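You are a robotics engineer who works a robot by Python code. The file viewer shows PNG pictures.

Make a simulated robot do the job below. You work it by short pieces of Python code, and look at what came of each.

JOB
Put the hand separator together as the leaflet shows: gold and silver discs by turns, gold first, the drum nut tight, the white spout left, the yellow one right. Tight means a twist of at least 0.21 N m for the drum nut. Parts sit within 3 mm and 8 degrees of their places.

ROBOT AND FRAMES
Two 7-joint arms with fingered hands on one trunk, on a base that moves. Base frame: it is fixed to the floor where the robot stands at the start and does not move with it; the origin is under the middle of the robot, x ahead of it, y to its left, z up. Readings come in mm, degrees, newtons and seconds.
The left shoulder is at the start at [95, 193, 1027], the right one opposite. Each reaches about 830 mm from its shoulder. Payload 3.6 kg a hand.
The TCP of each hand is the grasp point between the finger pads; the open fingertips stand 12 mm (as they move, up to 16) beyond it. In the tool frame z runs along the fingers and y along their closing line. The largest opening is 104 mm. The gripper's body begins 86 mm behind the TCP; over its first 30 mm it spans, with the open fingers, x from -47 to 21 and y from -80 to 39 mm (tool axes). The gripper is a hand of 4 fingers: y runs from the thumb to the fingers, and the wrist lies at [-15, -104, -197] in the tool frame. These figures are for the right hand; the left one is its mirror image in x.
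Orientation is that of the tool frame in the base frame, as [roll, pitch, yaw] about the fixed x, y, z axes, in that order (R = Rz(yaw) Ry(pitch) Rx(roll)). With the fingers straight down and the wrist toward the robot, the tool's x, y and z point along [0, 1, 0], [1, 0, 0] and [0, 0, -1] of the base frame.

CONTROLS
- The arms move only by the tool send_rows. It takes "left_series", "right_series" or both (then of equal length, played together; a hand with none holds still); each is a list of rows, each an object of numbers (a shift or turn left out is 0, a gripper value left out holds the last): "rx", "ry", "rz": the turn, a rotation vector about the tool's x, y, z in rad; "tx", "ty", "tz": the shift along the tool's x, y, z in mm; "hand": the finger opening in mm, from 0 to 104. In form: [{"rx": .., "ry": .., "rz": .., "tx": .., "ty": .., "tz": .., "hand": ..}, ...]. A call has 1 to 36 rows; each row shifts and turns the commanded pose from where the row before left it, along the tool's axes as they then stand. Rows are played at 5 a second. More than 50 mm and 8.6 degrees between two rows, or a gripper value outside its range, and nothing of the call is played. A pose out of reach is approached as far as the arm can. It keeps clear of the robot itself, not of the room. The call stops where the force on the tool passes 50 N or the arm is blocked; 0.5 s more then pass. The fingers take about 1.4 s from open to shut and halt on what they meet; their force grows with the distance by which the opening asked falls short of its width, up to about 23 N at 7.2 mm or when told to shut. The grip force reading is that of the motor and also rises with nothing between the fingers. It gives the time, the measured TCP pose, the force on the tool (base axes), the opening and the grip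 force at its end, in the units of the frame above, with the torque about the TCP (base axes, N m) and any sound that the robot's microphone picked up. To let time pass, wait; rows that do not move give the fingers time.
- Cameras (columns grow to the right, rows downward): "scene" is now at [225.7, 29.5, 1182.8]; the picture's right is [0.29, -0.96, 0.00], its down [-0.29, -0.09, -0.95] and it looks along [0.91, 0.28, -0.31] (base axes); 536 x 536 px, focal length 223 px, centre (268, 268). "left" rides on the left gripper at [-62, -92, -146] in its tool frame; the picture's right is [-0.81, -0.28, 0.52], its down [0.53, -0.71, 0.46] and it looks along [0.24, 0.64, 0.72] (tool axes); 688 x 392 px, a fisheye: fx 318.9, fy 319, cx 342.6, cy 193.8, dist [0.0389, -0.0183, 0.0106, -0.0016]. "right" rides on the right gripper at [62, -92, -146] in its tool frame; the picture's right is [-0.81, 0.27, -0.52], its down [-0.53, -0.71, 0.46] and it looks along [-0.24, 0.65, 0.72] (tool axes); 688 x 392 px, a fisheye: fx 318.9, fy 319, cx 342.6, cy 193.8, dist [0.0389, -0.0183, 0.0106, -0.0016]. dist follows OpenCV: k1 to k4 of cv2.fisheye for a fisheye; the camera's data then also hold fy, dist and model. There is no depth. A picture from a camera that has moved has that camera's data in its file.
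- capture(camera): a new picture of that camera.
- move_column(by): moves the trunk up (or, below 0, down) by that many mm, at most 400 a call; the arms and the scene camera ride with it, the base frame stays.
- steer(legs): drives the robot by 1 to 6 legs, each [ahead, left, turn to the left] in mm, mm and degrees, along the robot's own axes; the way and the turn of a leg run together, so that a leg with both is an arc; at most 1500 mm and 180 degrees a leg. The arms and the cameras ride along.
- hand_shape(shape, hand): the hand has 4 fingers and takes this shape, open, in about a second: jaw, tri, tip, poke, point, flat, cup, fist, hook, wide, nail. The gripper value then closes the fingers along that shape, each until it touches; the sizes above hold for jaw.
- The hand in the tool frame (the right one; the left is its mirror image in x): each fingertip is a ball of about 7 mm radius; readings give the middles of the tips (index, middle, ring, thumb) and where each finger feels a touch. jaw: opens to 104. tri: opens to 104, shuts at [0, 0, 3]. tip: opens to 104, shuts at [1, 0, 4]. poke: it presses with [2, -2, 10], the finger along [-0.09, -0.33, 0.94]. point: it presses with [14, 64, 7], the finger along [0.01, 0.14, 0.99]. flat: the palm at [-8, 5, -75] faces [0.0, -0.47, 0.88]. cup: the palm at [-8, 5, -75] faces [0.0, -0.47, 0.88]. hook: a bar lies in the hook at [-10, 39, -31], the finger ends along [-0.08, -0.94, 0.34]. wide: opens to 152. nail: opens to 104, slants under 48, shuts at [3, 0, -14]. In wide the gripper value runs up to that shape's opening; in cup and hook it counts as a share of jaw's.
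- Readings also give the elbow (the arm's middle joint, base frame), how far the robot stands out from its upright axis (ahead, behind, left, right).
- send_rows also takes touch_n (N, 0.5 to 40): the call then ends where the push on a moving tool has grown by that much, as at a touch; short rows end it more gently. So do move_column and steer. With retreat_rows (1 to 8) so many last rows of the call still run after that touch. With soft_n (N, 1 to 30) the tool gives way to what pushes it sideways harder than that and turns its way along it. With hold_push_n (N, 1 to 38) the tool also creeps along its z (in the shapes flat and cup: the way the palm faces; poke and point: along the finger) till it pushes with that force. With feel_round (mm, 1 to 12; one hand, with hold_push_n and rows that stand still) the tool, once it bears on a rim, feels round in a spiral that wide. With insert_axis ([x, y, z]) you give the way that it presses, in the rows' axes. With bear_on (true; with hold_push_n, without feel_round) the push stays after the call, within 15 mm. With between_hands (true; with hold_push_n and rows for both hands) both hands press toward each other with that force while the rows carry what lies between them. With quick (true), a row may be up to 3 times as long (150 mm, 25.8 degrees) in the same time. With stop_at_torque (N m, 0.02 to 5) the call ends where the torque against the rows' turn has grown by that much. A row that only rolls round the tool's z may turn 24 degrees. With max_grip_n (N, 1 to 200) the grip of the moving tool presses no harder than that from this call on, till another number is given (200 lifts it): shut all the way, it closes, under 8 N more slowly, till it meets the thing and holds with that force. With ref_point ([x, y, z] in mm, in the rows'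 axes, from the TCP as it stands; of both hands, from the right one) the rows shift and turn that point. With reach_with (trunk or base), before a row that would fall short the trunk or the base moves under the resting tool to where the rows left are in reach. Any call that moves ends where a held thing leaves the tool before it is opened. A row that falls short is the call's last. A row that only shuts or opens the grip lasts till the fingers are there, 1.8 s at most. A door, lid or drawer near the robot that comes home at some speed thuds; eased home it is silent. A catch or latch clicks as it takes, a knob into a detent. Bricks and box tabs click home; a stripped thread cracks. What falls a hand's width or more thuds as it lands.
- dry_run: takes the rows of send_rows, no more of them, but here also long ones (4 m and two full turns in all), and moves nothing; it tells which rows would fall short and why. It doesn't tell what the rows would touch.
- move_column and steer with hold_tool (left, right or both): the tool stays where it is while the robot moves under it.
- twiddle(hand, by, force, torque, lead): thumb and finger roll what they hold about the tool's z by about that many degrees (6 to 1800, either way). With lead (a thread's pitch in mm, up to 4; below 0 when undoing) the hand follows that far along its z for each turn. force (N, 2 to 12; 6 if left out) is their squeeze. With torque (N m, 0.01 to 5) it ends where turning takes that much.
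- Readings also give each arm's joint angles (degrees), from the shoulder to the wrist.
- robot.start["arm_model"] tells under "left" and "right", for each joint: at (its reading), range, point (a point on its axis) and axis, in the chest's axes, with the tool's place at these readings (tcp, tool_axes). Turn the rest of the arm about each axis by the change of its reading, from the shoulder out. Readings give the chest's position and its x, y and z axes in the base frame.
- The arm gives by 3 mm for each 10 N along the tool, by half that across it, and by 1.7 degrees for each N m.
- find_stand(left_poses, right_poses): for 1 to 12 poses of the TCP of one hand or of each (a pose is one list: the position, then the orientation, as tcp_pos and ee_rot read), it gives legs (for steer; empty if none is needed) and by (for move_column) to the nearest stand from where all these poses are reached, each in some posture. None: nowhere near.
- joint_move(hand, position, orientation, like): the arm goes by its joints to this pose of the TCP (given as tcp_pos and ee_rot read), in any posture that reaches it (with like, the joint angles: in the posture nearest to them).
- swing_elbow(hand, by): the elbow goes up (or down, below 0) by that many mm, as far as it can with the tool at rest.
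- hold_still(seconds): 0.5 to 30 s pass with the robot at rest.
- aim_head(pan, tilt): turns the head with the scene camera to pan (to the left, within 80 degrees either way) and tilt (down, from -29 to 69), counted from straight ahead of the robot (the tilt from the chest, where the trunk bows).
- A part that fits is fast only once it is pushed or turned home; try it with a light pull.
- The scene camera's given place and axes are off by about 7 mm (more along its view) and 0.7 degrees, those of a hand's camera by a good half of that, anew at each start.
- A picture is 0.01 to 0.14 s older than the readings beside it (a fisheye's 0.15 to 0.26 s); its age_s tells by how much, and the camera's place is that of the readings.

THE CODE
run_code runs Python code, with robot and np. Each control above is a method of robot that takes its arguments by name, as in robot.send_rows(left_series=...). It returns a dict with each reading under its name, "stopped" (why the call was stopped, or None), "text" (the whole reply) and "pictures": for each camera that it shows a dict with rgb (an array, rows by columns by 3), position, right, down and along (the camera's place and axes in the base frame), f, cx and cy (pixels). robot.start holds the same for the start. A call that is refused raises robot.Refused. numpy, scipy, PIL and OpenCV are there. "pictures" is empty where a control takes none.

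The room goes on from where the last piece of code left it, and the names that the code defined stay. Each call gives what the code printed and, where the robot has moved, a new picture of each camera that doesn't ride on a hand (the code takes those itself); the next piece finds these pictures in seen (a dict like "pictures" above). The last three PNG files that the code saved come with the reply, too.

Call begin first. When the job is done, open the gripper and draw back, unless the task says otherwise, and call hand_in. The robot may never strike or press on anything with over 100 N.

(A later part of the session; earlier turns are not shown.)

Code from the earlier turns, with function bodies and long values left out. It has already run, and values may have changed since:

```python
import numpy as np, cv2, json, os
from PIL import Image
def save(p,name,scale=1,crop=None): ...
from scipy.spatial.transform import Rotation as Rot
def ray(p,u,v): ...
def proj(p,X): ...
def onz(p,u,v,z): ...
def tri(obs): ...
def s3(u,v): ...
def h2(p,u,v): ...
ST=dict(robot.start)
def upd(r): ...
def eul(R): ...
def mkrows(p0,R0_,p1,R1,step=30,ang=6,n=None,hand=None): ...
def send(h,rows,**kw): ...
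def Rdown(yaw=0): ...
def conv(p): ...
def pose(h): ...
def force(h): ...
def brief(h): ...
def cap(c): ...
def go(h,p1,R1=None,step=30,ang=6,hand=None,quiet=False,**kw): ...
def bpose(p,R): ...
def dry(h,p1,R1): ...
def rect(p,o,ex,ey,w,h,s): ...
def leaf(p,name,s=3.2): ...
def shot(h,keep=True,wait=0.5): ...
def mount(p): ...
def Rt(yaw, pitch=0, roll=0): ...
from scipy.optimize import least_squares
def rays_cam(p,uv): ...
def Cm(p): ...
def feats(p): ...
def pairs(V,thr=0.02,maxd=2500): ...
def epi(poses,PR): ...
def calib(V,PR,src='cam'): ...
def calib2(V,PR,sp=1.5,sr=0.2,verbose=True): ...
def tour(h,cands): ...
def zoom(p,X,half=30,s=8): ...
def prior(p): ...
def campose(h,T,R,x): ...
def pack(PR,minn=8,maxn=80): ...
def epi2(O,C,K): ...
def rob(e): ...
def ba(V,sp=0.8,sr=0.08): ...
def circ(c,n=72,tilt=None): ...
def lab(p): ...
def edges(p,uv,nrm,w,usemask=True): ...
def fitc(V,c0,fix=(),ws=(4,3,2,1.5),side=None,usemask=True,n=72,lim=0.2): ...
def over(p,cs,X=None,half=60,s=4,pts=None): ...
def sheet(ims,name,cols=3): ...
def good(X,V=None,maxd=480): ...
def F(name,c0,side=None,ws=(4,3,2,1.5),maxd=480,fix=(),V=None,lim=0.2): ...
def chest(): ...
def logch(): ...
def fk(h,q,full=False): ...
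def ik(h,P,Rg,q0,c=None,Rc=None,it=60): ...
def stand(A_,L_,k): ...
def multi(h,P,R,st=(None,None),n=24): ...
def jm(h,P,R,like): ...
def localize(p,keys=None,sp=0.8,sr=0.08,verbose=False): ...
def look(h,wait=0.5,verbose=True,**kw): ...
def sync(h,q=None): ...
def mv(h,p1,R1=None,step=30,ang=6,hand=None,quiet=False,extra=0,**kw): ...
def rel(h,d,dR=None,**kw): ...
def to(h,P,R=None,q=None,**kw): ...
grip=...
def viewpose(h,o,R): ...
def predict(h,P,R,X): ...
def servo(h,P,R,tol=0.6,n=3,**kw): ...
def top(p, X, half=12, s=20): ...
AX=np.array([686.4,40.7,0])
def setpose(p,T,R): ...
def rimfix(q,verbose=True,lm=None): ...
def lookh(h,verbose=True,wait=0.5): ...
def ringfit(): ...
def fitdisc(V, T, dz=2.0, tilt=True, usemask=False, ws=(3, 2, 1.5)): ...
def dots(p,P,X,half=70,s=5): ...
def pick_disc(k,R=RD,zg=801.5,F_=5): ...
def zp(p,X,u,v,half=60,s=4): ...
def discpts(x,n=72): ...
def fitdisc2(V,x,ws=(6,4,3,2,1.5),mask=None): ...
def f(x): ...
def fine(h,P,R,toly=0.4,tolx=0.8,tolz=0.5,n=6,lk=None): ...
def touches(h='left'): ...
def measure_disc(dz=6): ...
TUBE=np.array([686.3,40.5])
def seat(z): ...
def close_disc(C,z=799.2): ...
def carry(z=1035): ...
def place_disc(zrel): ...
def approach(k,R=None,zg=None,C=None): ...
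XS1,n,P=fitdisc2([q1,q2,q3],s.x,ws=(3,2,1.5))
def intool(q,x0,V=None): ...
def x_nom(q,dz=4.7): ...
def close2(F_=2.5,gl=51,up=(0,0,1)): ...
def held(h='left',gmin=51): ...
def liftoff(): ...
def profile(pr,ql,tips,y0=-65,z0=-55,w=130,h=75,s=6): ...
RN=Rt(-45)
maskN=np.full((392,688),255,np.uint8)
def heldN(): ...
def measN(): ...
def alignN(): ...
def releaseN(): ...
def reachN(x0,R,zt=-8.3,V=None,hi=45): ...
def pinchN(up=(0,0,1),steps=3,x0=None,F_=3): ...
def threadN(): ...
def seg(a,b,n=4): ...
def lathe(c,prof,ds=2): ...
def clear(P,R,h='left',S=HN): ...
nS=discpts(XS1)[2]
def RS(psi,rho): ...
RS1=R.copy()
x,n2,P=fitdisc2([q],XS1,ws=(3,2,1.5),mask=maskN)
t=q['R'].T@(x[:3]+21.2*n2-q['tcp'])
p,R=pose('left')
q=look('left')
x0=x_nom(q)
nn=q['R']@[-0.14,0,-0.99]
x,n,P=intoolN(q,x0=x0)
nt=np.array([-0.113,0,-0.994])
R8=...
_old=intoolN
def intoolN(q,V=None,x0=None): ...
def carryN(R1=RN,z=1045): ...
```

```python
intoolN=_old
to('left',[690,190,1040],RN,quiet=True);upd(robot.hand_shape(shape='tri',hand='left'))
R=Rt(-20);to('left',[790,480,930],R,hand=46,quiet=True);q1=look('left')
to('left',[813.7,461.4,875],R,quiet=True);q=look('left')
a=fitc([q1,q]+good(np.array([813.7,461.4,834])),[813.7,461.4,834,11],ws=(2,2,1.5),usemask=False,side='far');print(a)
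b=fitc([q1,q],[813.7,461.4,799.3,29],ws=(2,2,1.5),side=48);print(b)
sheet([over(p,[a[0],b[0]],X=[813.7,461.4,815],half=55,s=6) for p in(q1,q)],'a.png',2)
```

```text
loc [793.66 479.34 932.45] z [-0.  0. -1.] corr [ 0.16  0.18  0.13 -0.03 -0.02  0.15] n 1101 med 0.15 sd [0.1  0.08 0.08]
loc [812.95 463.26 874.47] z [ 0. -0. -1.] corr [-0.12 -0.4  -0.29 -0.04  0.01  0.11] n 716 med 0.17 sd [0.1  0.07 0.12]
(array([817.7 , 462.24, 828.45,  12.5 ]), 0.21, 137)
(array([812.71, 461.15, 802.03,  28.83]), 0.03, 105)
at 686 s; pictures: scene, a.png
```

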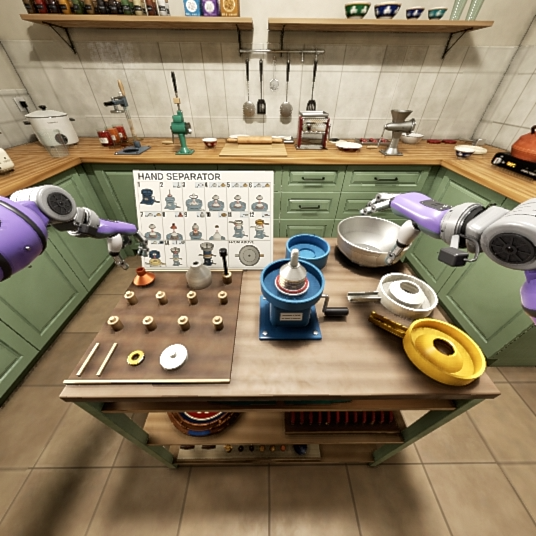

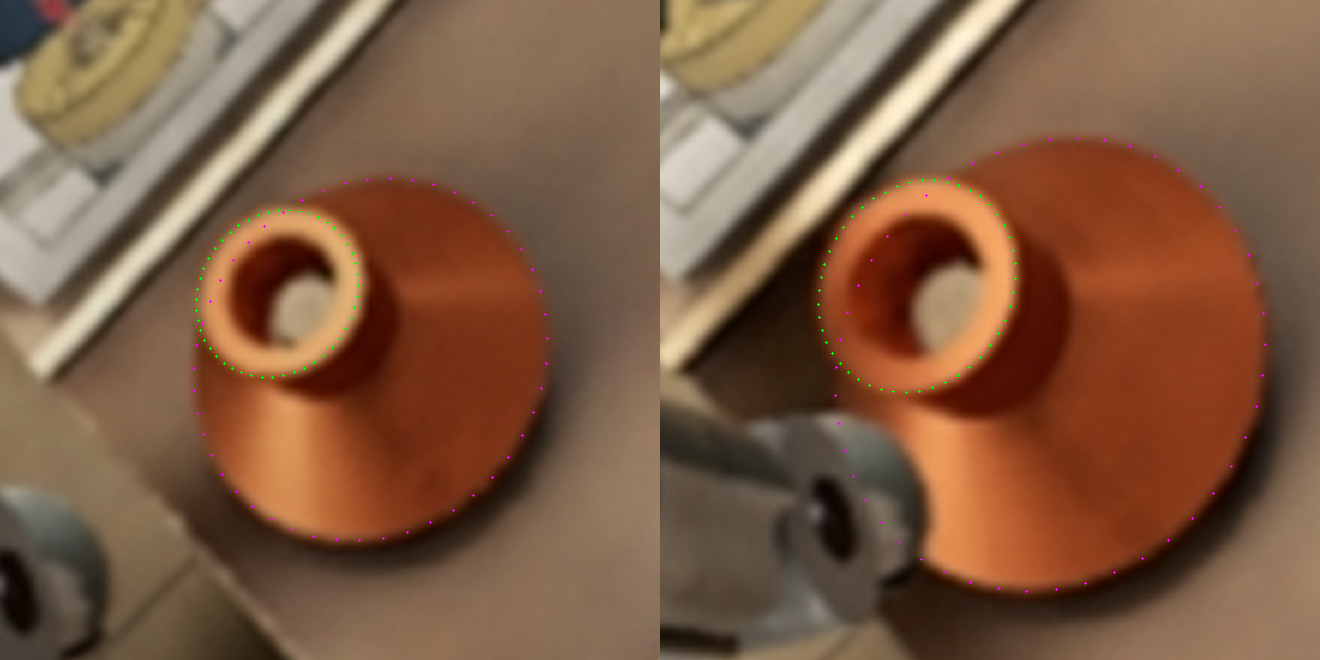

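```python
a=fitc([q1,q],[813.8,461.4,834.5,12],fix=(0,),ws=(2,2,1.5),usemask=False);print(a)
G=np.array([813.8,461.4,832.5])-R@[0.3,0.8,0]
to('left',G+[0,0,10],R,q=q,step=10,quiet=True);q=fine('left',G,R,toly=0.8,tolx=0.8,tolz=1.0)
for g in(32,26): grip('left',g,2)
grip('left',10,2,max_grip_n=5);upd(robot.hold_still(seconds=0.5));brief('left')
rel('left',[0,0,40],step=5);q=look('left')
def fitrings(V,x,rings,ws=(3,2,1.5),mask=None,sp=4,sr=0.15):
    # rings: (height along axis, radius, rule)  rule: None all, 'far','near', or cone slope in degrees
    x=np.array(x,float);x0=x.copy();t=np.linspace(0,2*np.pi,72,endpoint=False)
    def pts(x):
        M=Rot.from_rotvec([x[3],x[4],0]).as_matrix();u=np.cos(t)[:,None]*M[:,0]+np.sin(t)[:,None]*M[:,1]
        return [x[:3]+h*M[:,2]+r*u for h,r,_ in rings],u,M[:,2]
    for w in ws:
        D=[];P,u,n=pts(x)
        for p in V:
            for k,X in enumerate(P):
                uv=proj(p,X);tg=np.roll(uv,-1,0)-np.roll(uv,1,0);nr=np.stack([tg[:,1],-tg[:,0]],1);nr/=np.linalg.norm(nr,axis=1)[:,None]
                m=mask.get(p['hand']) if mask else None
                e,ok=edges(p,uv,nr,w,m is None);tc=p['position']-X;tc/=np.linalg.norm(tc,axis=1)[:,None];rule=rings[k][2]
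                if m is not None: ok&=m[np.clip(uv[:,1].astype(int),0,391),np.clip(uv[:,0].astype(int),0,687)]>0
                if rule=='far': ok&=(u*tc).sum(1)<-0.03
                elif rule=='near': ok&=(u*tc).sum(1)>0.03
                elif rule is not None: ok&=((u*np.sin(np.radians(rule))+n*np.cos(np.radians(rule)))*tc).sum(1)>0.05
                D.append((p,k,e,nr,ok))
        def f(x):
            P,u,n=pts(x);return np.concatenate([rob(((proj(p,P[k])-e)*nr).sum(1)[ok]/0.4) for p,k,e,nr,ok in D]+[(x[:3]-x0[:3])/sp,(x[3:]-x0[3:])/sr])
        s=least_squares(f,x);x=s.x
    P,u,n=pts(x);return x,n,np.vstack(P)
TOPR=[(0,29,50),(35.2,12,None),(35.2,8.2,None)]
p,R=pose('left');rows=mkrows(p,R,np.array([780,420,960.]),R,20)+mkrows(np.array([780,420,960.]),R,np.array([690,190,1060.]),RN,20)+mkrows(np.array([690,190,1060.]),RN,AX+[0,0,1060],RN,20)+mkrows(AX+[0,0,1060],RN,AX+[0,0,1036],RN,10)
send('left',rows);brief('left')
maskQ=np.full((392,688),255,np.uint8);cv2.fillPoly(maskQ,[np.array([[0,145],[225,108],[265,112],[345,185],[358,245],[330,255],[365,280],[365,305],[320,320],[385,391],[0,391]])],0)
def measT(rings,dz,X=None):
    q=lookh('left',verbose=False);pr=lookh('right',wait=0,verbose=False)
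    x,n,P=fitrings([q,pr],list(q['tcp']+q['R']@[0.3,0.8,dz])+[0,0],rings,ws=(4,3,2,1.5),mask={'left':maskQ})
    print('  tcp',q['tcp'],'part',x[:3],'in tool',(q['R'].T@(x[:3]-q['tcp'])).round(1),'tilt',np.degrees(n[:2]).round(1))
    sheet([dots(p,P,x[:3]+[0,0,dz/2],85,4) for p in(q,pr)],'a.png',2);return q,pr,x,n
q,pr,x,n=measT(TOPR,33)
```

```text
(array([813.8 , 461.16, 834.97,  12.16]), 0.02, 144)
  fine 0 err tool [ 0.2   0.17 10.18] ang 0.09 398
  fine 1 err tool [ 0.19 -0.83  0.15] ang 0.05 370
  fine 2 err tool [-0.53  1.03 -0.68] ang 0.09 360
  fine 3 err tool [ 0.42 -0.45  0.3 ] ang 0.06 369
L t=695 p [812.9 461.  833.3] z [ 0.  0. -1.] yaw -20.2 F [ 0.6  0.6 -0.3] T [-0.01  0.   -0.02] gap 20.0 gf 4.9 stop: None
    ['left_mean force: [-0.1, 0.39, -0.47]', 'left_touch: [[-6.5, 10.5, 4.3], [7.1, 9.9, 3.7], -, [0.4, -10.9, 3.3]]']
L t=697 p [815.  462.3 873.1] z [ 0.  0. -1.] yaw -20.2 F [ 0.1 -0.6 -0.5] T [ 0.02 -0.02  0.  ] gap 20.1 gf 5.2 stop: None
    ["left joints allow a turn about the tool's z of: [20.0, -110.0]", 'left_touch: [[-5.6, 10.2, 2.4], [6.6, 11.0, 3.9], -, [0.3, -11.5, 3.5]]']
loc [815.16 461.63 873.5 ] z [ 0.  0. -1.] corr [ 0.42 -0.53  0.88  0.01  0.02  0.13] n 749 med 0.17 sd [0.1  0.07 0.11]
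L t=704 p [ 686.1   40.  1037.1] z [ 0.   -0.01 -1.  ] yaw -44.7 F [-0.2  0.4  0.1] T [-0.01 -0.01  0.03] gap 19.5 gf 4.5 stop: None
    ["left joints allow a turn about the tool's z of: [90.0, -130.0]", 'left_touch: [[-6.1, 11.8, 4.1], [6.9, 10.9, 3.8], -, [-0.2, -11.0, 2.8]]']
  tcp [ 685.51   39.56 1036.53] part [ 686.11   39.32 1004.3 ] in tool [ 0.3  0.4 32.2] tilt [ 0.8 -2.1]
at 705 s; pictures: scene, a.png
```

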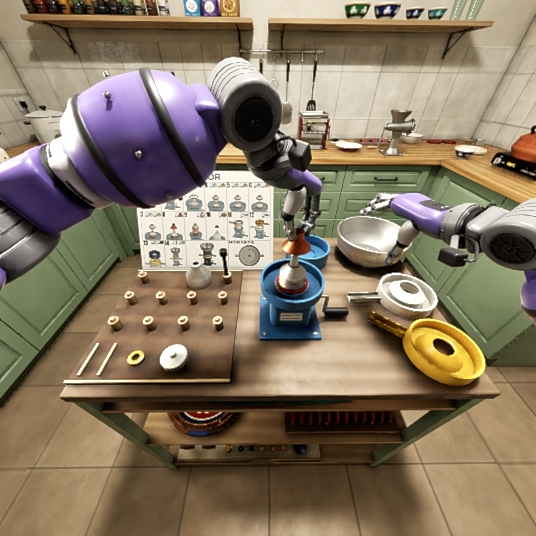

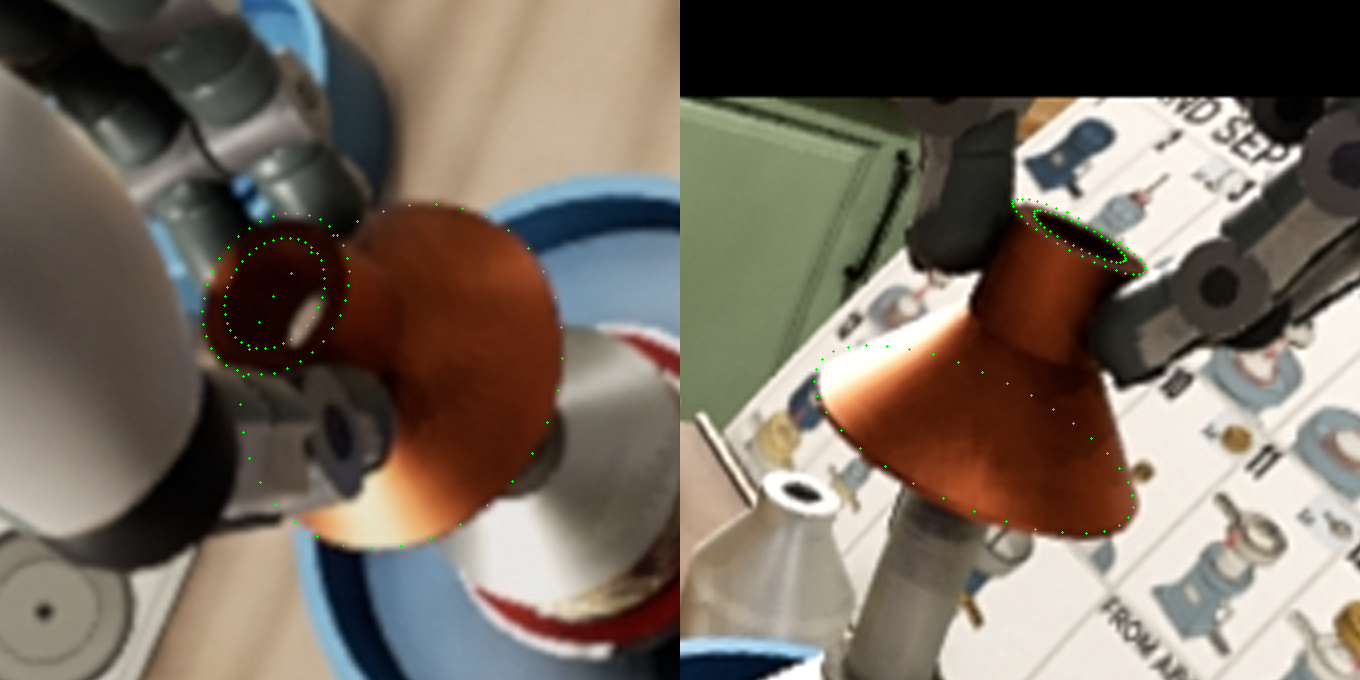

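```python
e=TUBE-(x[:3]+19*n)[:2];rel('left',[e[0],e[1],985-x[2]],step=5,touch_n=1.5,quiet=True)
for i in range(4):
    q,pr,x,n=measT(TOPR,32.5);e=TUBE-(x[:3]+19*n)[:2]
    if np.linalg.norm(e)<0.9: break
    rel('left',[e[0]*.8,e[1]*.8,-0.7],step=4,quiet=True)
rel('left',[0,0,938-x[2]],step=2,touch_n=2.5)
q,pr,x,n=measT(TOPR,32.5)
if x[2]<944:
    send('left',[{'hand':g} for g in(25,30,40)]+[{}]*2);rel('left',[0,0,1030-pose('left')[0][2]],step=12,touch_n=5,quiet=True)
    q=lookh('left',verbose=False);pr=lookh('right',wait=0,verbose=False)
    x,n,P=fitrings([q,pr],[686.4,40.6,939.7,0,0],TOPR,mask={'left':maskQ});print('seated',x[:3],np.degrees(n[:2]))
    sheet([dots(p,P,[686,41,945],70,5) for p in(q,pr)],'b.png',2)
```

```text
tcp [ 684.39   40.9  1017.88] part [685.82  40.34 984.8 ] in tool [ 0.7  1.2 33.1] tilt [-1.1 -0.2]
resync
L t=712 p [685.9  40.7 972. ] z [ 0. -0. -1.] yaw -44.8 F [ 0.7 -0.4  1. ] T [ 0.01 -0.   -0.01] gap 20.1 gf 5.3 stop: stopped in row 24 (left hand): the force on the tool changed by as much as was asked; the commanded pose now lies on the row's line, as far along as the tool got
    ["left joints allow a turn about the tool's z of: [90.0, -130.0]", "stopped in row 24 (left hand): the force on the tool changed by as much as was asked; the commanded pose now lies on the row's line, as far along as the tool got", 'left_touch: [[-5.7, 10.4, 4.2], [7.4, 11.4, 2.8], -, [-0.8, -10.5, 2.1]]']
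  tcp [684.84  41.08 972.42] part [685.9   40.6  940.05] in tool [ 0.5  0.9 32.4] tilt [-0.1 -0.6]
seated [686.11  40.64 940.12] [ 0.08 -0.94]
at 718 s; pictures: scene, a.png, b.png
```

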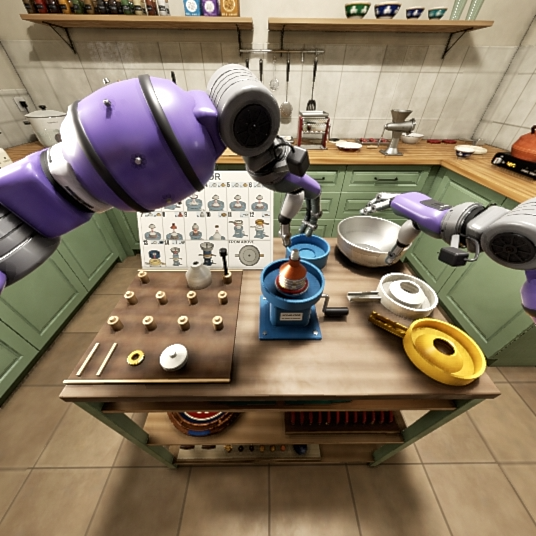

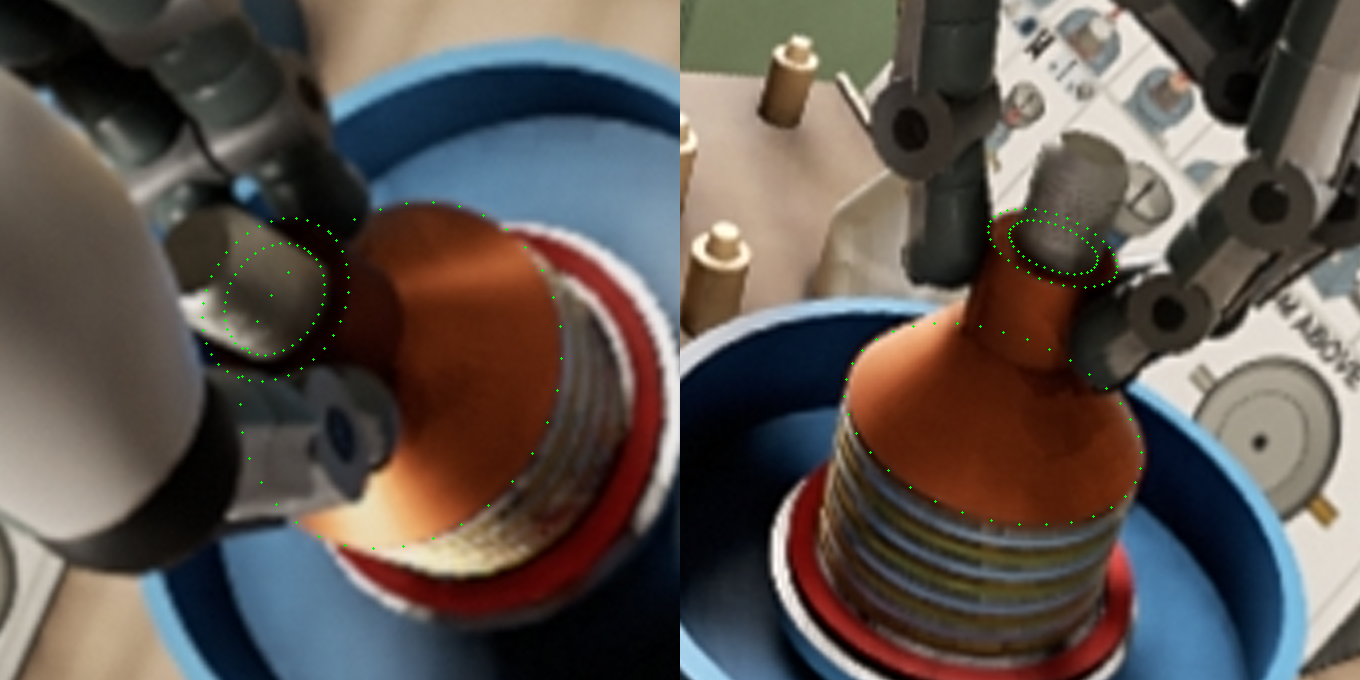

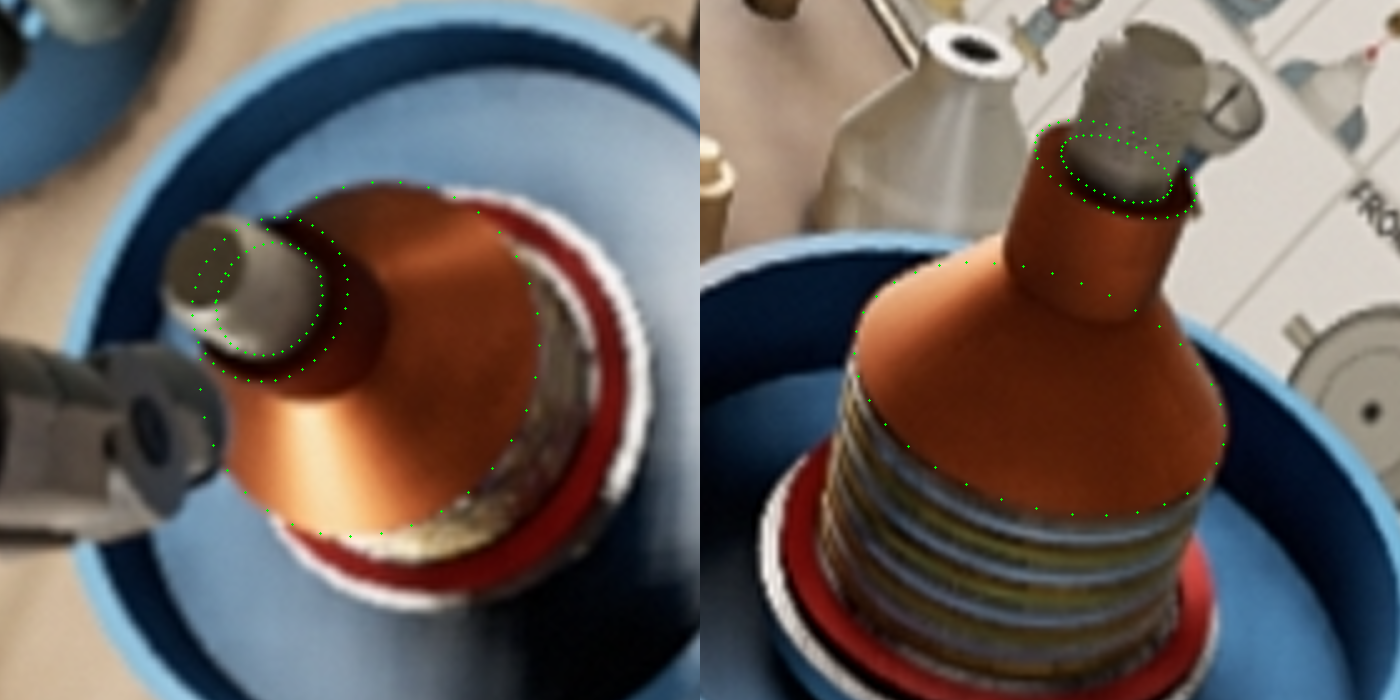

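```python
to('left',[690,190,1045],RN,quiet=True,hand=54)
to('left',[800,370,930],Rt(-10,25),quiet=True);q1=look('left')
def side(p,c,z1,w=90,h=85,s=8):
    dv=np.array([c[0],c[1],0])-p['position']*[1,1,0];dv/=np.linalg.norm(dv);ex=np.array([dv[1],-dv[0],0])
    im=rect(p,np.array([c[0],c[1],z1])-w/2*ex,ex,[0,0,-1],w,h,s).copy()
    for z in range(int(np.ceil((z1-h)/10)*10),int(z1),10): cv2.line(im,(0,int((z1-z)*s)),(25,int((z1-z)*s)),(255,255,0),1);cv2.putText(im,str(z),(28,int((z1-z)*s)+4),0,0.5,(255,0,0),1)
    return im
sheet([side(q1,(814,297.2),870),side(pr,(814,297.2),870)],'a.png',2)
```

```text
resync
L t=722 p [798.3 368.7 935.6] z [ 0.42 -0.07 -0.91] yaw -9.8 F [-0.1 -0.7  0.3] T [-0.   -0.01  0.02] gap 53.0 gf 0.1 stop: None
    ["left joints allow a turn about the tool's z of: [10.0, -180.0]"]
loc [797.66 369.27 935.45] z [ 0.42 -0.07 -0.91] corr [-0.5   0.08 -0.14 -0.13 -0.01 -0.  ] n 2907 med 0.13 sd [0.07 0.04 0.06]
at 722 s; pictures: scene, a.png
```

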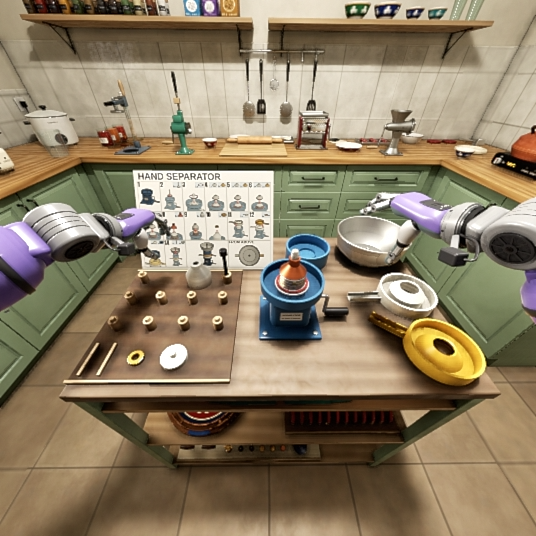

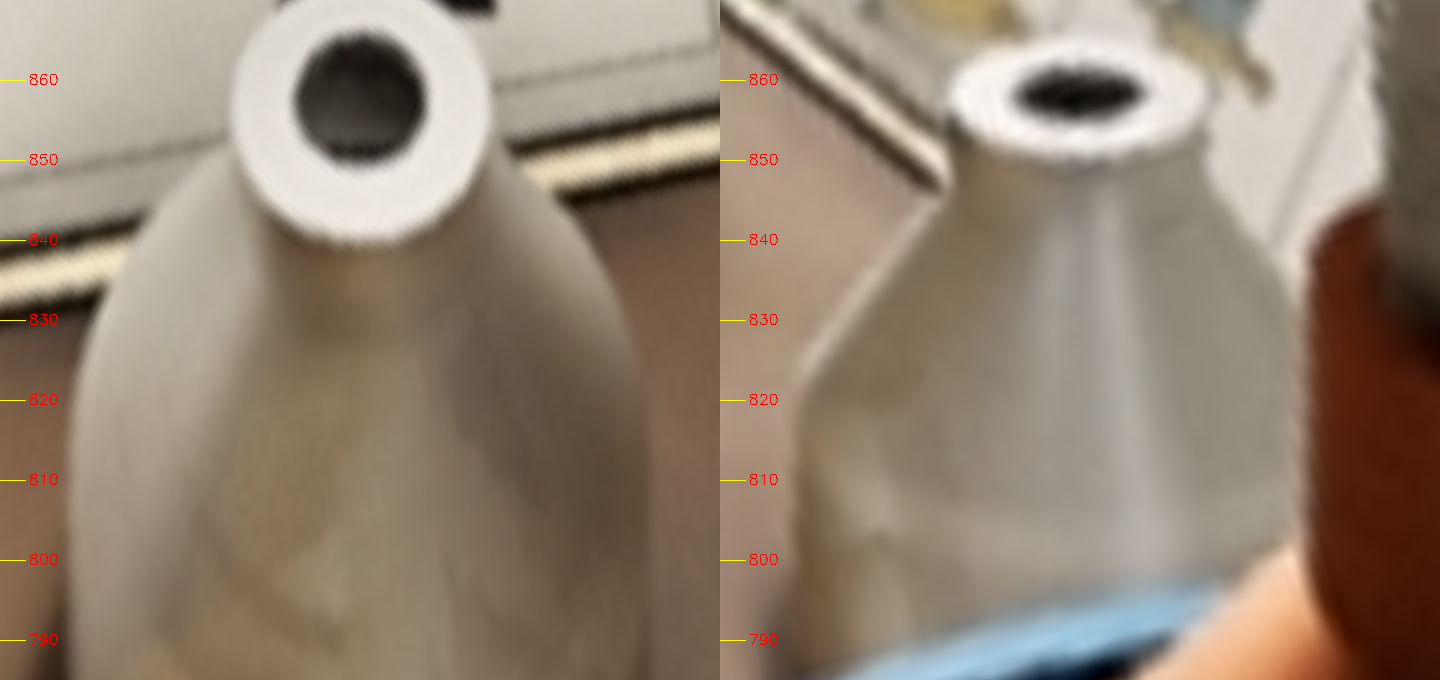

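```python
R=Rt(-20);G=np.array([814.0,297.2,857.3])-R@[0.3,0.4,0]
to('left',G+[0,0,60],R,quiet=True);q=look('left');to('left',G+[0,0,18],R,q=q,step=10,quiet=True);q=look('left');to('left',G,R,q=q,step=5,quiet=True,touch_n=3)
q=fine('left',G,R,toly=0.8,tolx=0.8,tolz=0.8)
for g in(42,35): grip('left',g,2)
grip('left',15,2,max_grip_n=9);upd(robot.hold_still(seconds=0.5));brief('left')
rel('left',[0,0,8],step=2,extra=3);assert ST['left_finger_gap']>25
p,R=pose('left');a=np.array([800,297,990.]);b=np.array([700,180,1085.])
rows=mkrows(p,R,p+[0,0,30],R,8)+mkrows(p+[0,0,30],R,a,R,20)+mkrows(a,R,b,RN,20)+mkrows(b,RN,AX+[0,0,1090],RN,20)
send('left',rows);brief('left');assert ST['left_finger_gap']>25
rel('left',[0,0,-45],step=6,touch_n=2)
HOODR=[(0,35.1,'near'),(71.3,16.1,None),(71.3,8.0,None)]
q,pr,x,n=measT(HOODR,70.3)
```

```text
loc [812.97 297.78 916.  ] z [ 0.   -0.01 -1.  ] corr [ 0.18 -0.65  0.39  0.02 -0.    0.  ] n 1400 med 0.14 sd [0.06 0.06 0.04]
loc [814.39 296.77 875.82] z [ 0.  0. -1.] corr [-0.55  0.03  0.74  0.08  0.02  0.1 ] n 1193 med 0.13 sd [0.08 0.07 0.06]
  fine 0 err tool [-0.56  0.39 -1.23] ang 0.21 991
  fine 1 err tool [-0.41  0.07  0.02] ang 0.25 1004
L t=733 p [814.2 297.9 856.7] z [-0. -0. -1.] yaw -19.8 F [0.7 0.4 0. ] T [-0.03 -0.09  0.03] gap 27.2 gf 9.0 stop: None
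    ['left_mean force: [0.41, -0.03, 0.31]', 'left_touch: [[-6.7, 15.7, 4.3], [5.6, 16.8, 7.6], -, [1.2, -15.2, 3.5]]']
L t=735 p [811.9 297.5 866. ] z [-0.01 -0.   -1.  ] yaw -19.8 F [-0.7 -0.7 -0.4] T [-0.01  0.02 -0.02] gap 27.2 gf 9.2 stop: None
    ["left joints allow a turn about the tool's z of: [50.0, -110.0]", 'left_mean force: [-0.08, -0.09, -0.68]', 'left_touch: [[-7.2, 16.8, 3.6], [6.2, 17.3, 4.5], -, [1.3, -14.4, 2.6]]']
L t=741 p [ 686.1   39.5 1090.6] z [ 0.01  0.   -1.  ] yaw -44.9 F [-0.6 -0.1 -0.6] T [0.02 0.02 0.02] gap 27.2 gf 8.5 stop: None
    ["left joints allow a turn about the tool's z of: [80.0, -120.0]", 'left_touch: [[-7.4, 16.4, 3.5], [6.2, 17.3, 5.5], -, [1.4, -14.2, 3.0]]']
L t=743 p [ 687.8   40.1 1044. ] z [ 0.01  0.   -1.  ] yaw -44.9 F [ 1.1  0.5 -1. ] T [ 0.01  0.03 -0.01] gap 25.6 gf 8.5 stop: None
    ["left joints allow a turn about the tool's z of: [80.0, -130.0]", 'left_touch: [[-7.4, 14.9, 3.7], [7.2, 15.7, 4.7], -, [1.5, -14.5, 2.9]]']
  tcp [ 688.28   40.6  1044.11] part [687.47  39.32 973.23] in tool [-1.6  0.  70.9] tilt [1.9 0.5]
at 743 s; pictures: scene, a.png
```

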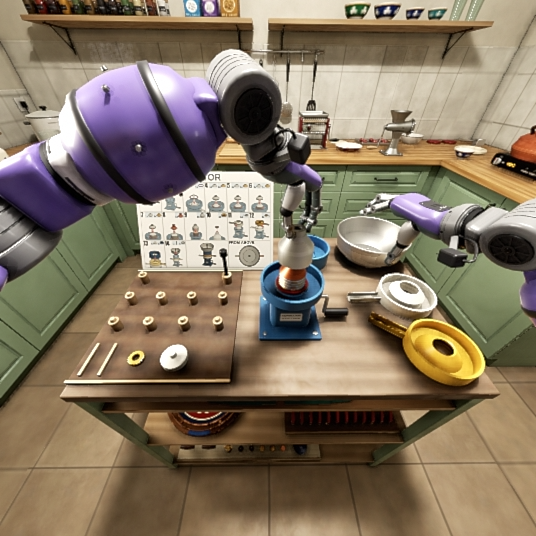

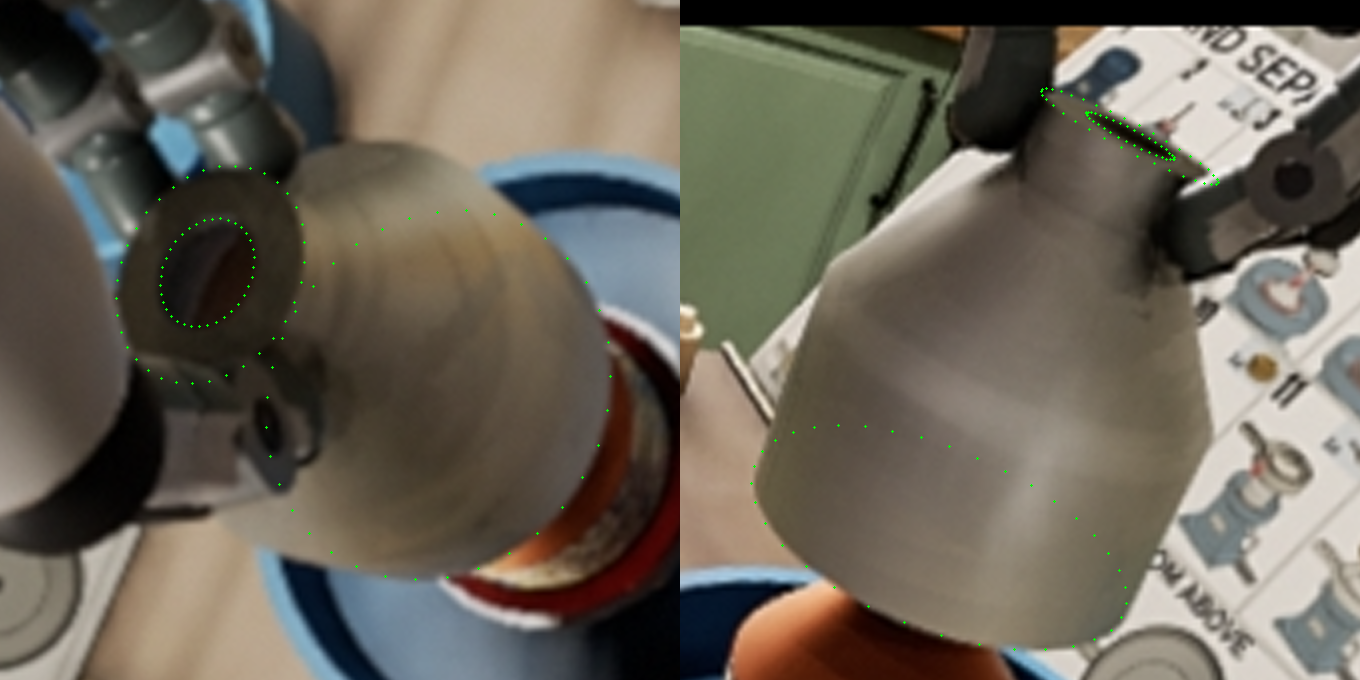

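```python
def level(h,q,x,n,target,z,frac=1.0,**kw):
    ax=np.cross(n,[0,0,1.]);dR=Rot.from_rotvec(ax*frac).as_matrix()
    P=np.array([target[0],target[1],z])+dR@(q['tcp']-x[:3])
    return to(h,P,dR@q['R'],q=q,**kw)
level('left',q,x,n,TUBE,958,step=5,touch_n=2,quiet=True)
for i in range(4):
    q,pr,x,n=measT(HOODR,70.6);e=TUBE-(x[:3]+62*n)[:2];e0=TUBE-x[:2];print(e,e0)
    if np.linalg.norm(e)<0.9 and np.linalg.norm(e0)<1.5: break
    rel('left',list((0.6*e+0.25*e0))+[-1.5],step=4,quiet=True)
rel('left',[0,0,905-x[2]],step=2,touch_n=3)
q,pr,x,n=measT(HOODR,70.6)
```

```text
tcp [ 684.1    40.62 1028.82] part [685.94  40.43 957.36] in tool [-1.   0.  71.5] tilt [-0.1 -0.9]
[0.52 1.06] [0.36 0.07]
  tcp [ 684.25   40.63 1027.29] part [685.49  39.85 956.04] in tool [-1.8  0.1 71.2] tilt [-0.1 -0.5]
[0.94 1.16] [0.81 0.65]
  tcp [ 684.29   41.87 1025.75] part [686.02  41.15 954.77] in tool [-1.4  0.2 71. ] tilt [-0.3 -0.5]
[ 0.62 -0.09] [ 0.28 -0.65]
resync
L t=753 p [685.3  42.3 978.8] z [ 0.03  0.01 -1.  ] yaw -44.8 F [-0.6 -0.   0.4] T [0.01 0.04 0.06] gap 26.2 gf 9.2 stop: stopped in row 25 (left hand): the force on the tool changed by as much as was asked; the commanded pose now lies on the row's line, as far along as the tool got
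    ["left joints allow a turn about the tool's z of: [100.0, -130.0]", "stopped in row 25 (left hand): the force on the tool changed by as much as was asked; the commanded pose now lies on the row's line, as far along as the tool got", 'left_touch: [[-6.1, 16.3, 3.9], [6.8, 16.4, 4.4], -, [0.4, -13.8, 3.3]]']
  tcp [686.38  40.51 979.22] part [686.49  39.95 908.17] in tool [-2.4 -1.  71. ] tilt [1.6 0.1]
at 753 s; pictures: scene, a.png
```

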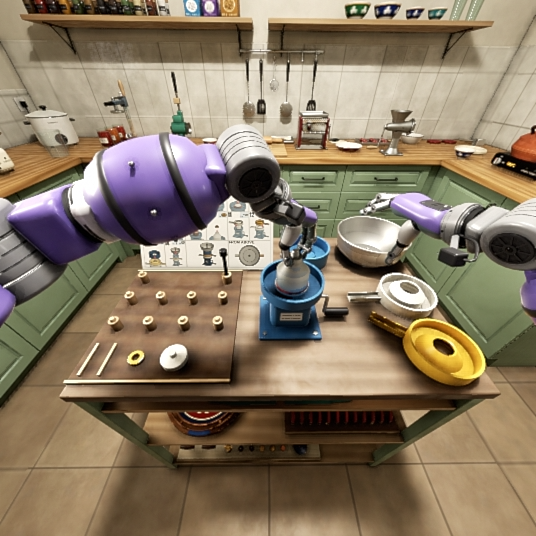

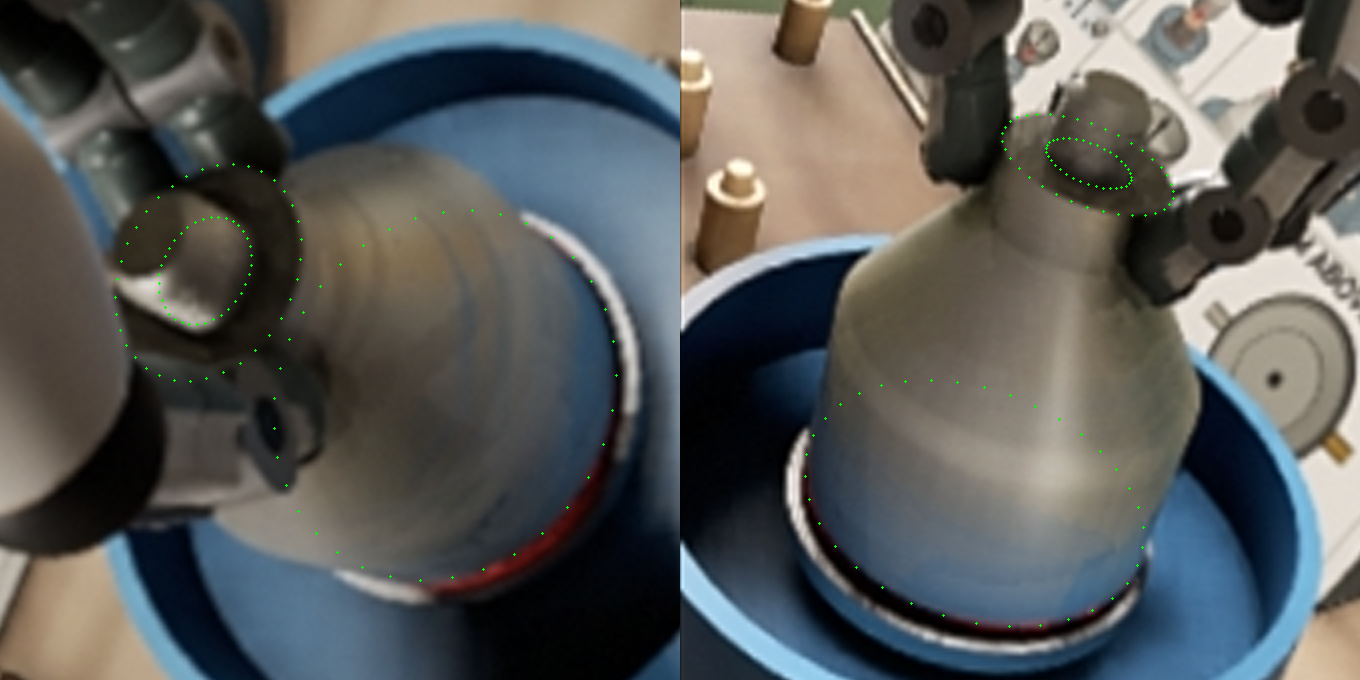

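```python
send('left',[{'hand':g} for g in(32,38,50)]+[{}]*2);rel('left',[0,0,1032-pose('left')[0][2]],step=12,touch_n=5,quiet=True)
q=lookh('left',verbose=False);pr=lookh('right',wait=0,verbose=False)
x,n,P=fitrings([q,pr],[686.4,40.6,908.3,0,0],HOODR,mask={'left':maskQ});print('seated',x[:3],np.degrees(n[:2]))
sheet([dots(p,P,[686,41,950],80,4) for p in(q,pr)],'b.png',2)
Image.fromarray(side(pr,(686.4,40.6),1005,50,40,20)).save('c.png')
R=Rt(-45);to('left',[690,190,1040],R,quiet=True);to('left',[567.7,379.1,900],R,quiet=True)
to('left',[567.7,379.1,840],R,quiet=True);q=look('left')
print(fitc([q],[567.7,379.1,798.2,8.0],fix=(2,),ws=(2,1.5),usemask=False))
Image.fromarray(zoom(q,[567.7,379.1,795],45,8)).save('a.png')
```

```text
seated [686.85  39.86 908.22] [0.64 0.75]
loc [568.03 380.77 838.07] z [-0.  0. -1.] corr [ 0.15  0.42  0.06 -0.06 -0.11 -0.07] n 1857 med 0.12 sd [0.13 0.11 0.13]
(array([568.12, 379.1 , 798.2 ,   8.28]), 0.03, 71)
at 764 s; pictures: scene, b.png, c.png, a.png
```

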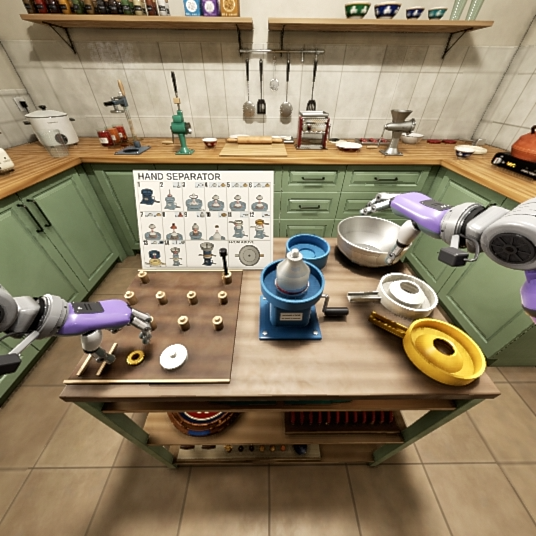

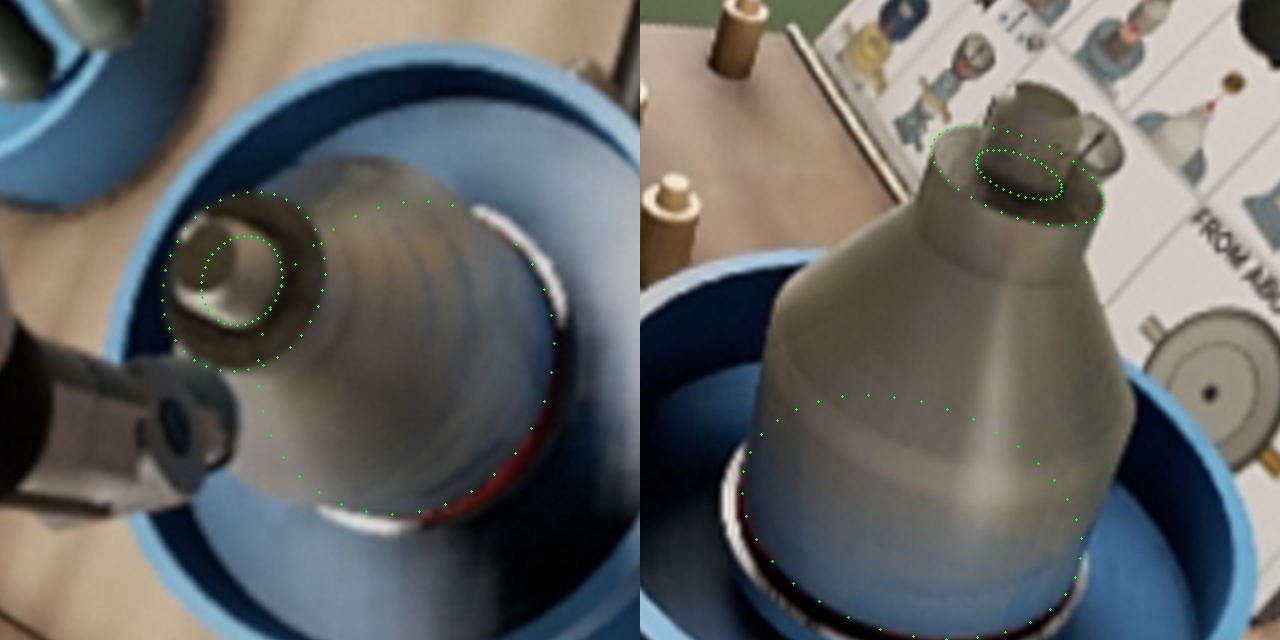

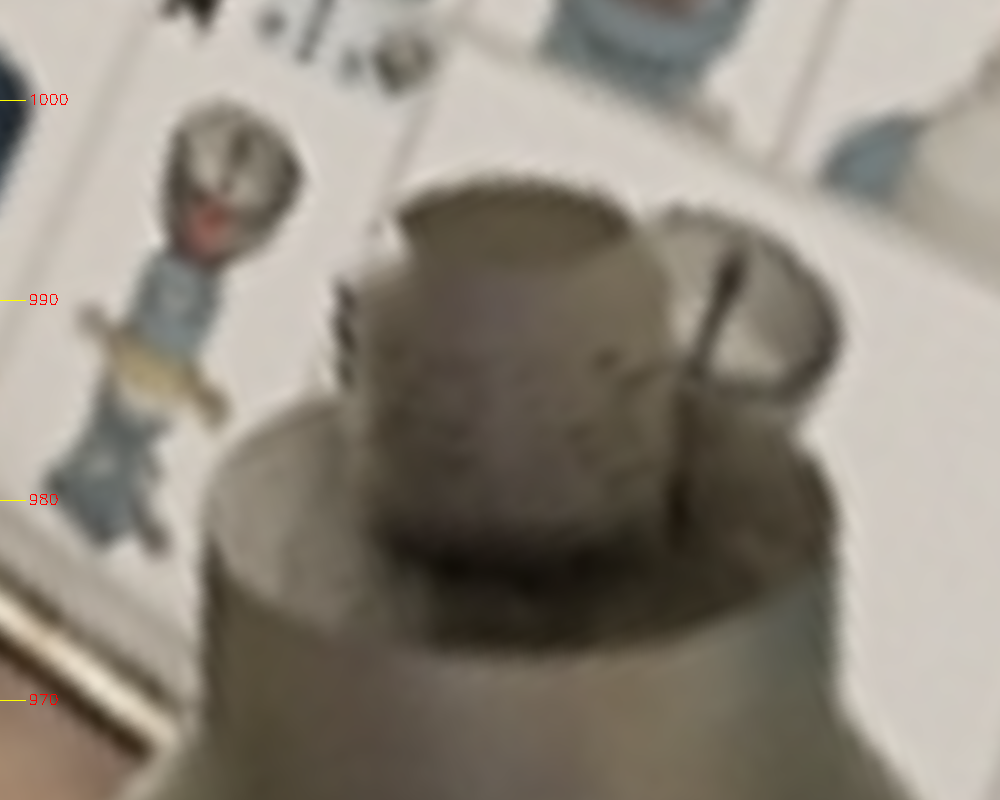

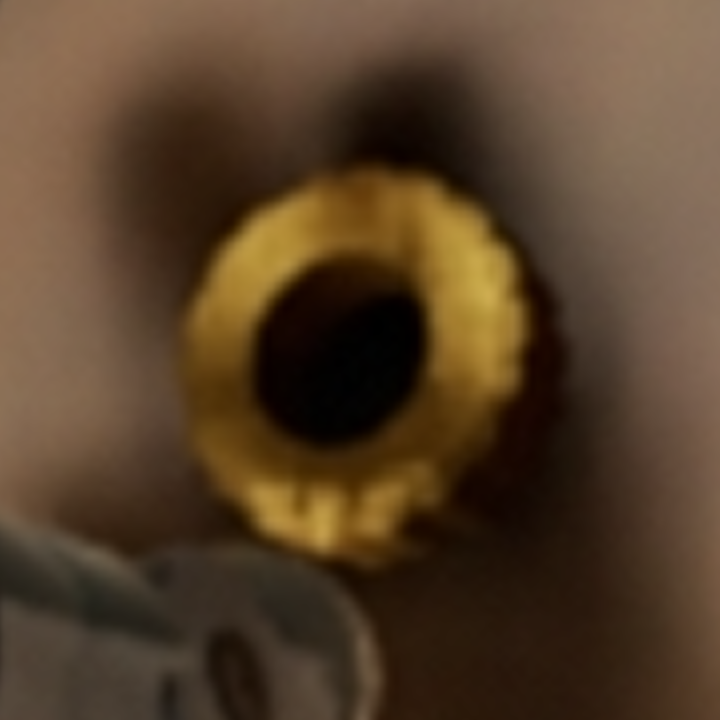

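```python
G=np.array([567.8,379.1,800.9])-R@[0.3,0.4,0]
to('left',G+[0,0,10],R,q=q,step=10,quiet=True);q=look('left');to('left',G,R,q=q,step=3,quiet=True,touch_n=2)
q=fine('left',G,R,toly=1.0,tolx=0.9,tolz=0.7)
for g in(42,35): grip('left',g,2)
grip('left',15,2,max_grip_n=9);upd(robot.hold_still(seconds=0.5));brief('left')
rel('left',[0,0,25],step=5,extra=2);assert ST['left_finger_gap']>23
rel('right',[-20,-35,0],quiet=True)
RA=Rt(20)
p,R=pose('left');a=np.array([600,330,960.]);b=np.array([680,180,1045.])
rows=mkrows(p,R,a,R,20)+mkrows(a,R,b,Rt(-20),20)+mkrows(b,Rt(-20),AX+[0,0,1045],RA,20)+mkrows(AX+[0,0,1045],RA,AX+[0,0,1017],RA,10)
send('left',rows);brief('left');print(ST['left_joint angles'])
NUTR=[(0,15.4,'near'),(12,15.3,'far'),(12,8.2,None)]
q,pr,x,n=measT(NUTR,14)
```

```text
loc [566.04 378.4  809.68] z [-0.   -0.01 -1.  ] corr [-0.4  -0.63 -0.55 -0.05 -0.09 -0.  ] n 1554 med 0.12 sd [0.17 0.15 0.18]
  fine 0 err tool [ 0.16 -0.02  0.06] ang 0.22 1511
L t=771 p [566.6 377.5 801.2] z [-0.  0. -1.] yaw -45.1 F [ 0.2 -1.1 -0.7] T [-0.02 -0.03  0.  ] gap 21.6 gf 8.9 stop: None
    ['left_mean force: [0.07, -0.15, 0.51]', 'left_touch: [[-7.0, 13.8, 4.7], [5.9, 15.2, 3.9], -, [0.9, -14.7, 3.1]]']
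L t=772 p [566.9 377.5 826.1] z [-0.  0. -1.] yaw -45.1 F [ 0.1 -0.3 -0.2] T [-0.    0.03  0.  ] gap 21.6 gf 8.8 stop: None
    ["left joints allow a turn about the tool's z of: [180.0, -150.0]", 'left_mean force: [-0.2, -0.06, -0.12]', 'left_touch: [[-6.6, 14.3, 4.4], [6.2, 15.1, 4.3], -, [0.7, -14.8, 3.2]]']
Traceback (most recent call last):
  File "code91", line 7, in <module>
    rel('left',[0,0,25],step=5,extra=2);assert ST['left_finger_gap']>23
                                               ^^^^^^^^^^^^^^^^^^^^^^^^
AssertionError
at 772 s; pictures: scene
```

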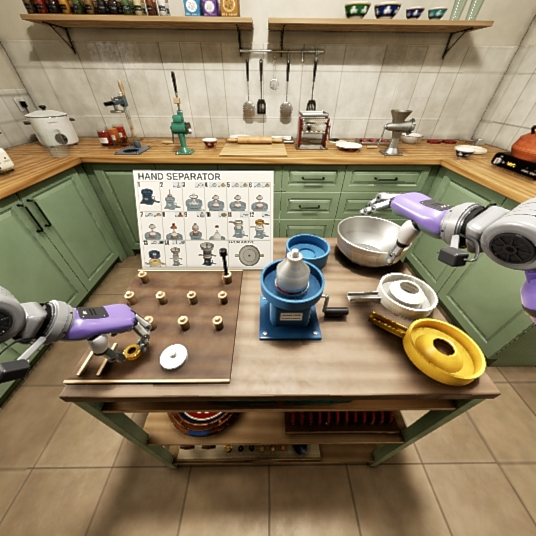

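```python
rel('right',[-20,-35,0],quiet=True)
RA=Rt(20)
p,R=pose('left');a=np.array([600,330,960.]);b=np.array([680,180,1045.])
rows=mkrows(p,R,a,R,20)+mkrows(a,R,b,Rt(-20),20)+mkrows(b,Rt(-20),AX+[0,0,1045],RA,20)+mkrows(AX+[0,0,1045],RA,AX+[0,0,1017],RA,10)
send('left',rows);brief('left');print(ST['left_joint angles'],ST['left_fingertips'])
NUTR=[(0,15.4,'near'),(12,15.3,'far'),(12,8.2,None)]
q,pr,x,n=measT(NUTR,14)
```

```text
L t=779 p [ 686.7   40.5 1016.1] z [ 0.01 -0.   -1.  ] yaw 19.9 F [-0.2 -0.5 -1.1] T [ 0.01 -0.01  0.04] gap 22.2 gf 6.3 stop: None
    ["left joints allow a turn about the tool's z of: [150.0, -60.0]", 'left_touch: [[-6.2, 13.8, 3.5], [7.4, 15.0, 3.8], -, [2.2, -15.6, 2.5]]']
[133.6, 7.8, -89.0, 89.3, 65.2, -99.7, 98.5] [[-8.8, 17.9, 4.1], [8.8, 18.4, 4.2], [24.7, -4.4, -65.8], [0.1, -20.8, 2.8]]
  tcp [ 686.78   40.56 1017.44] part [ 688.77   41.68 1003.28] in tool [ 0.4  2.1 14.2] tilt [-1.8  2.4]
at 780 s; pictures: scene, a.png
```

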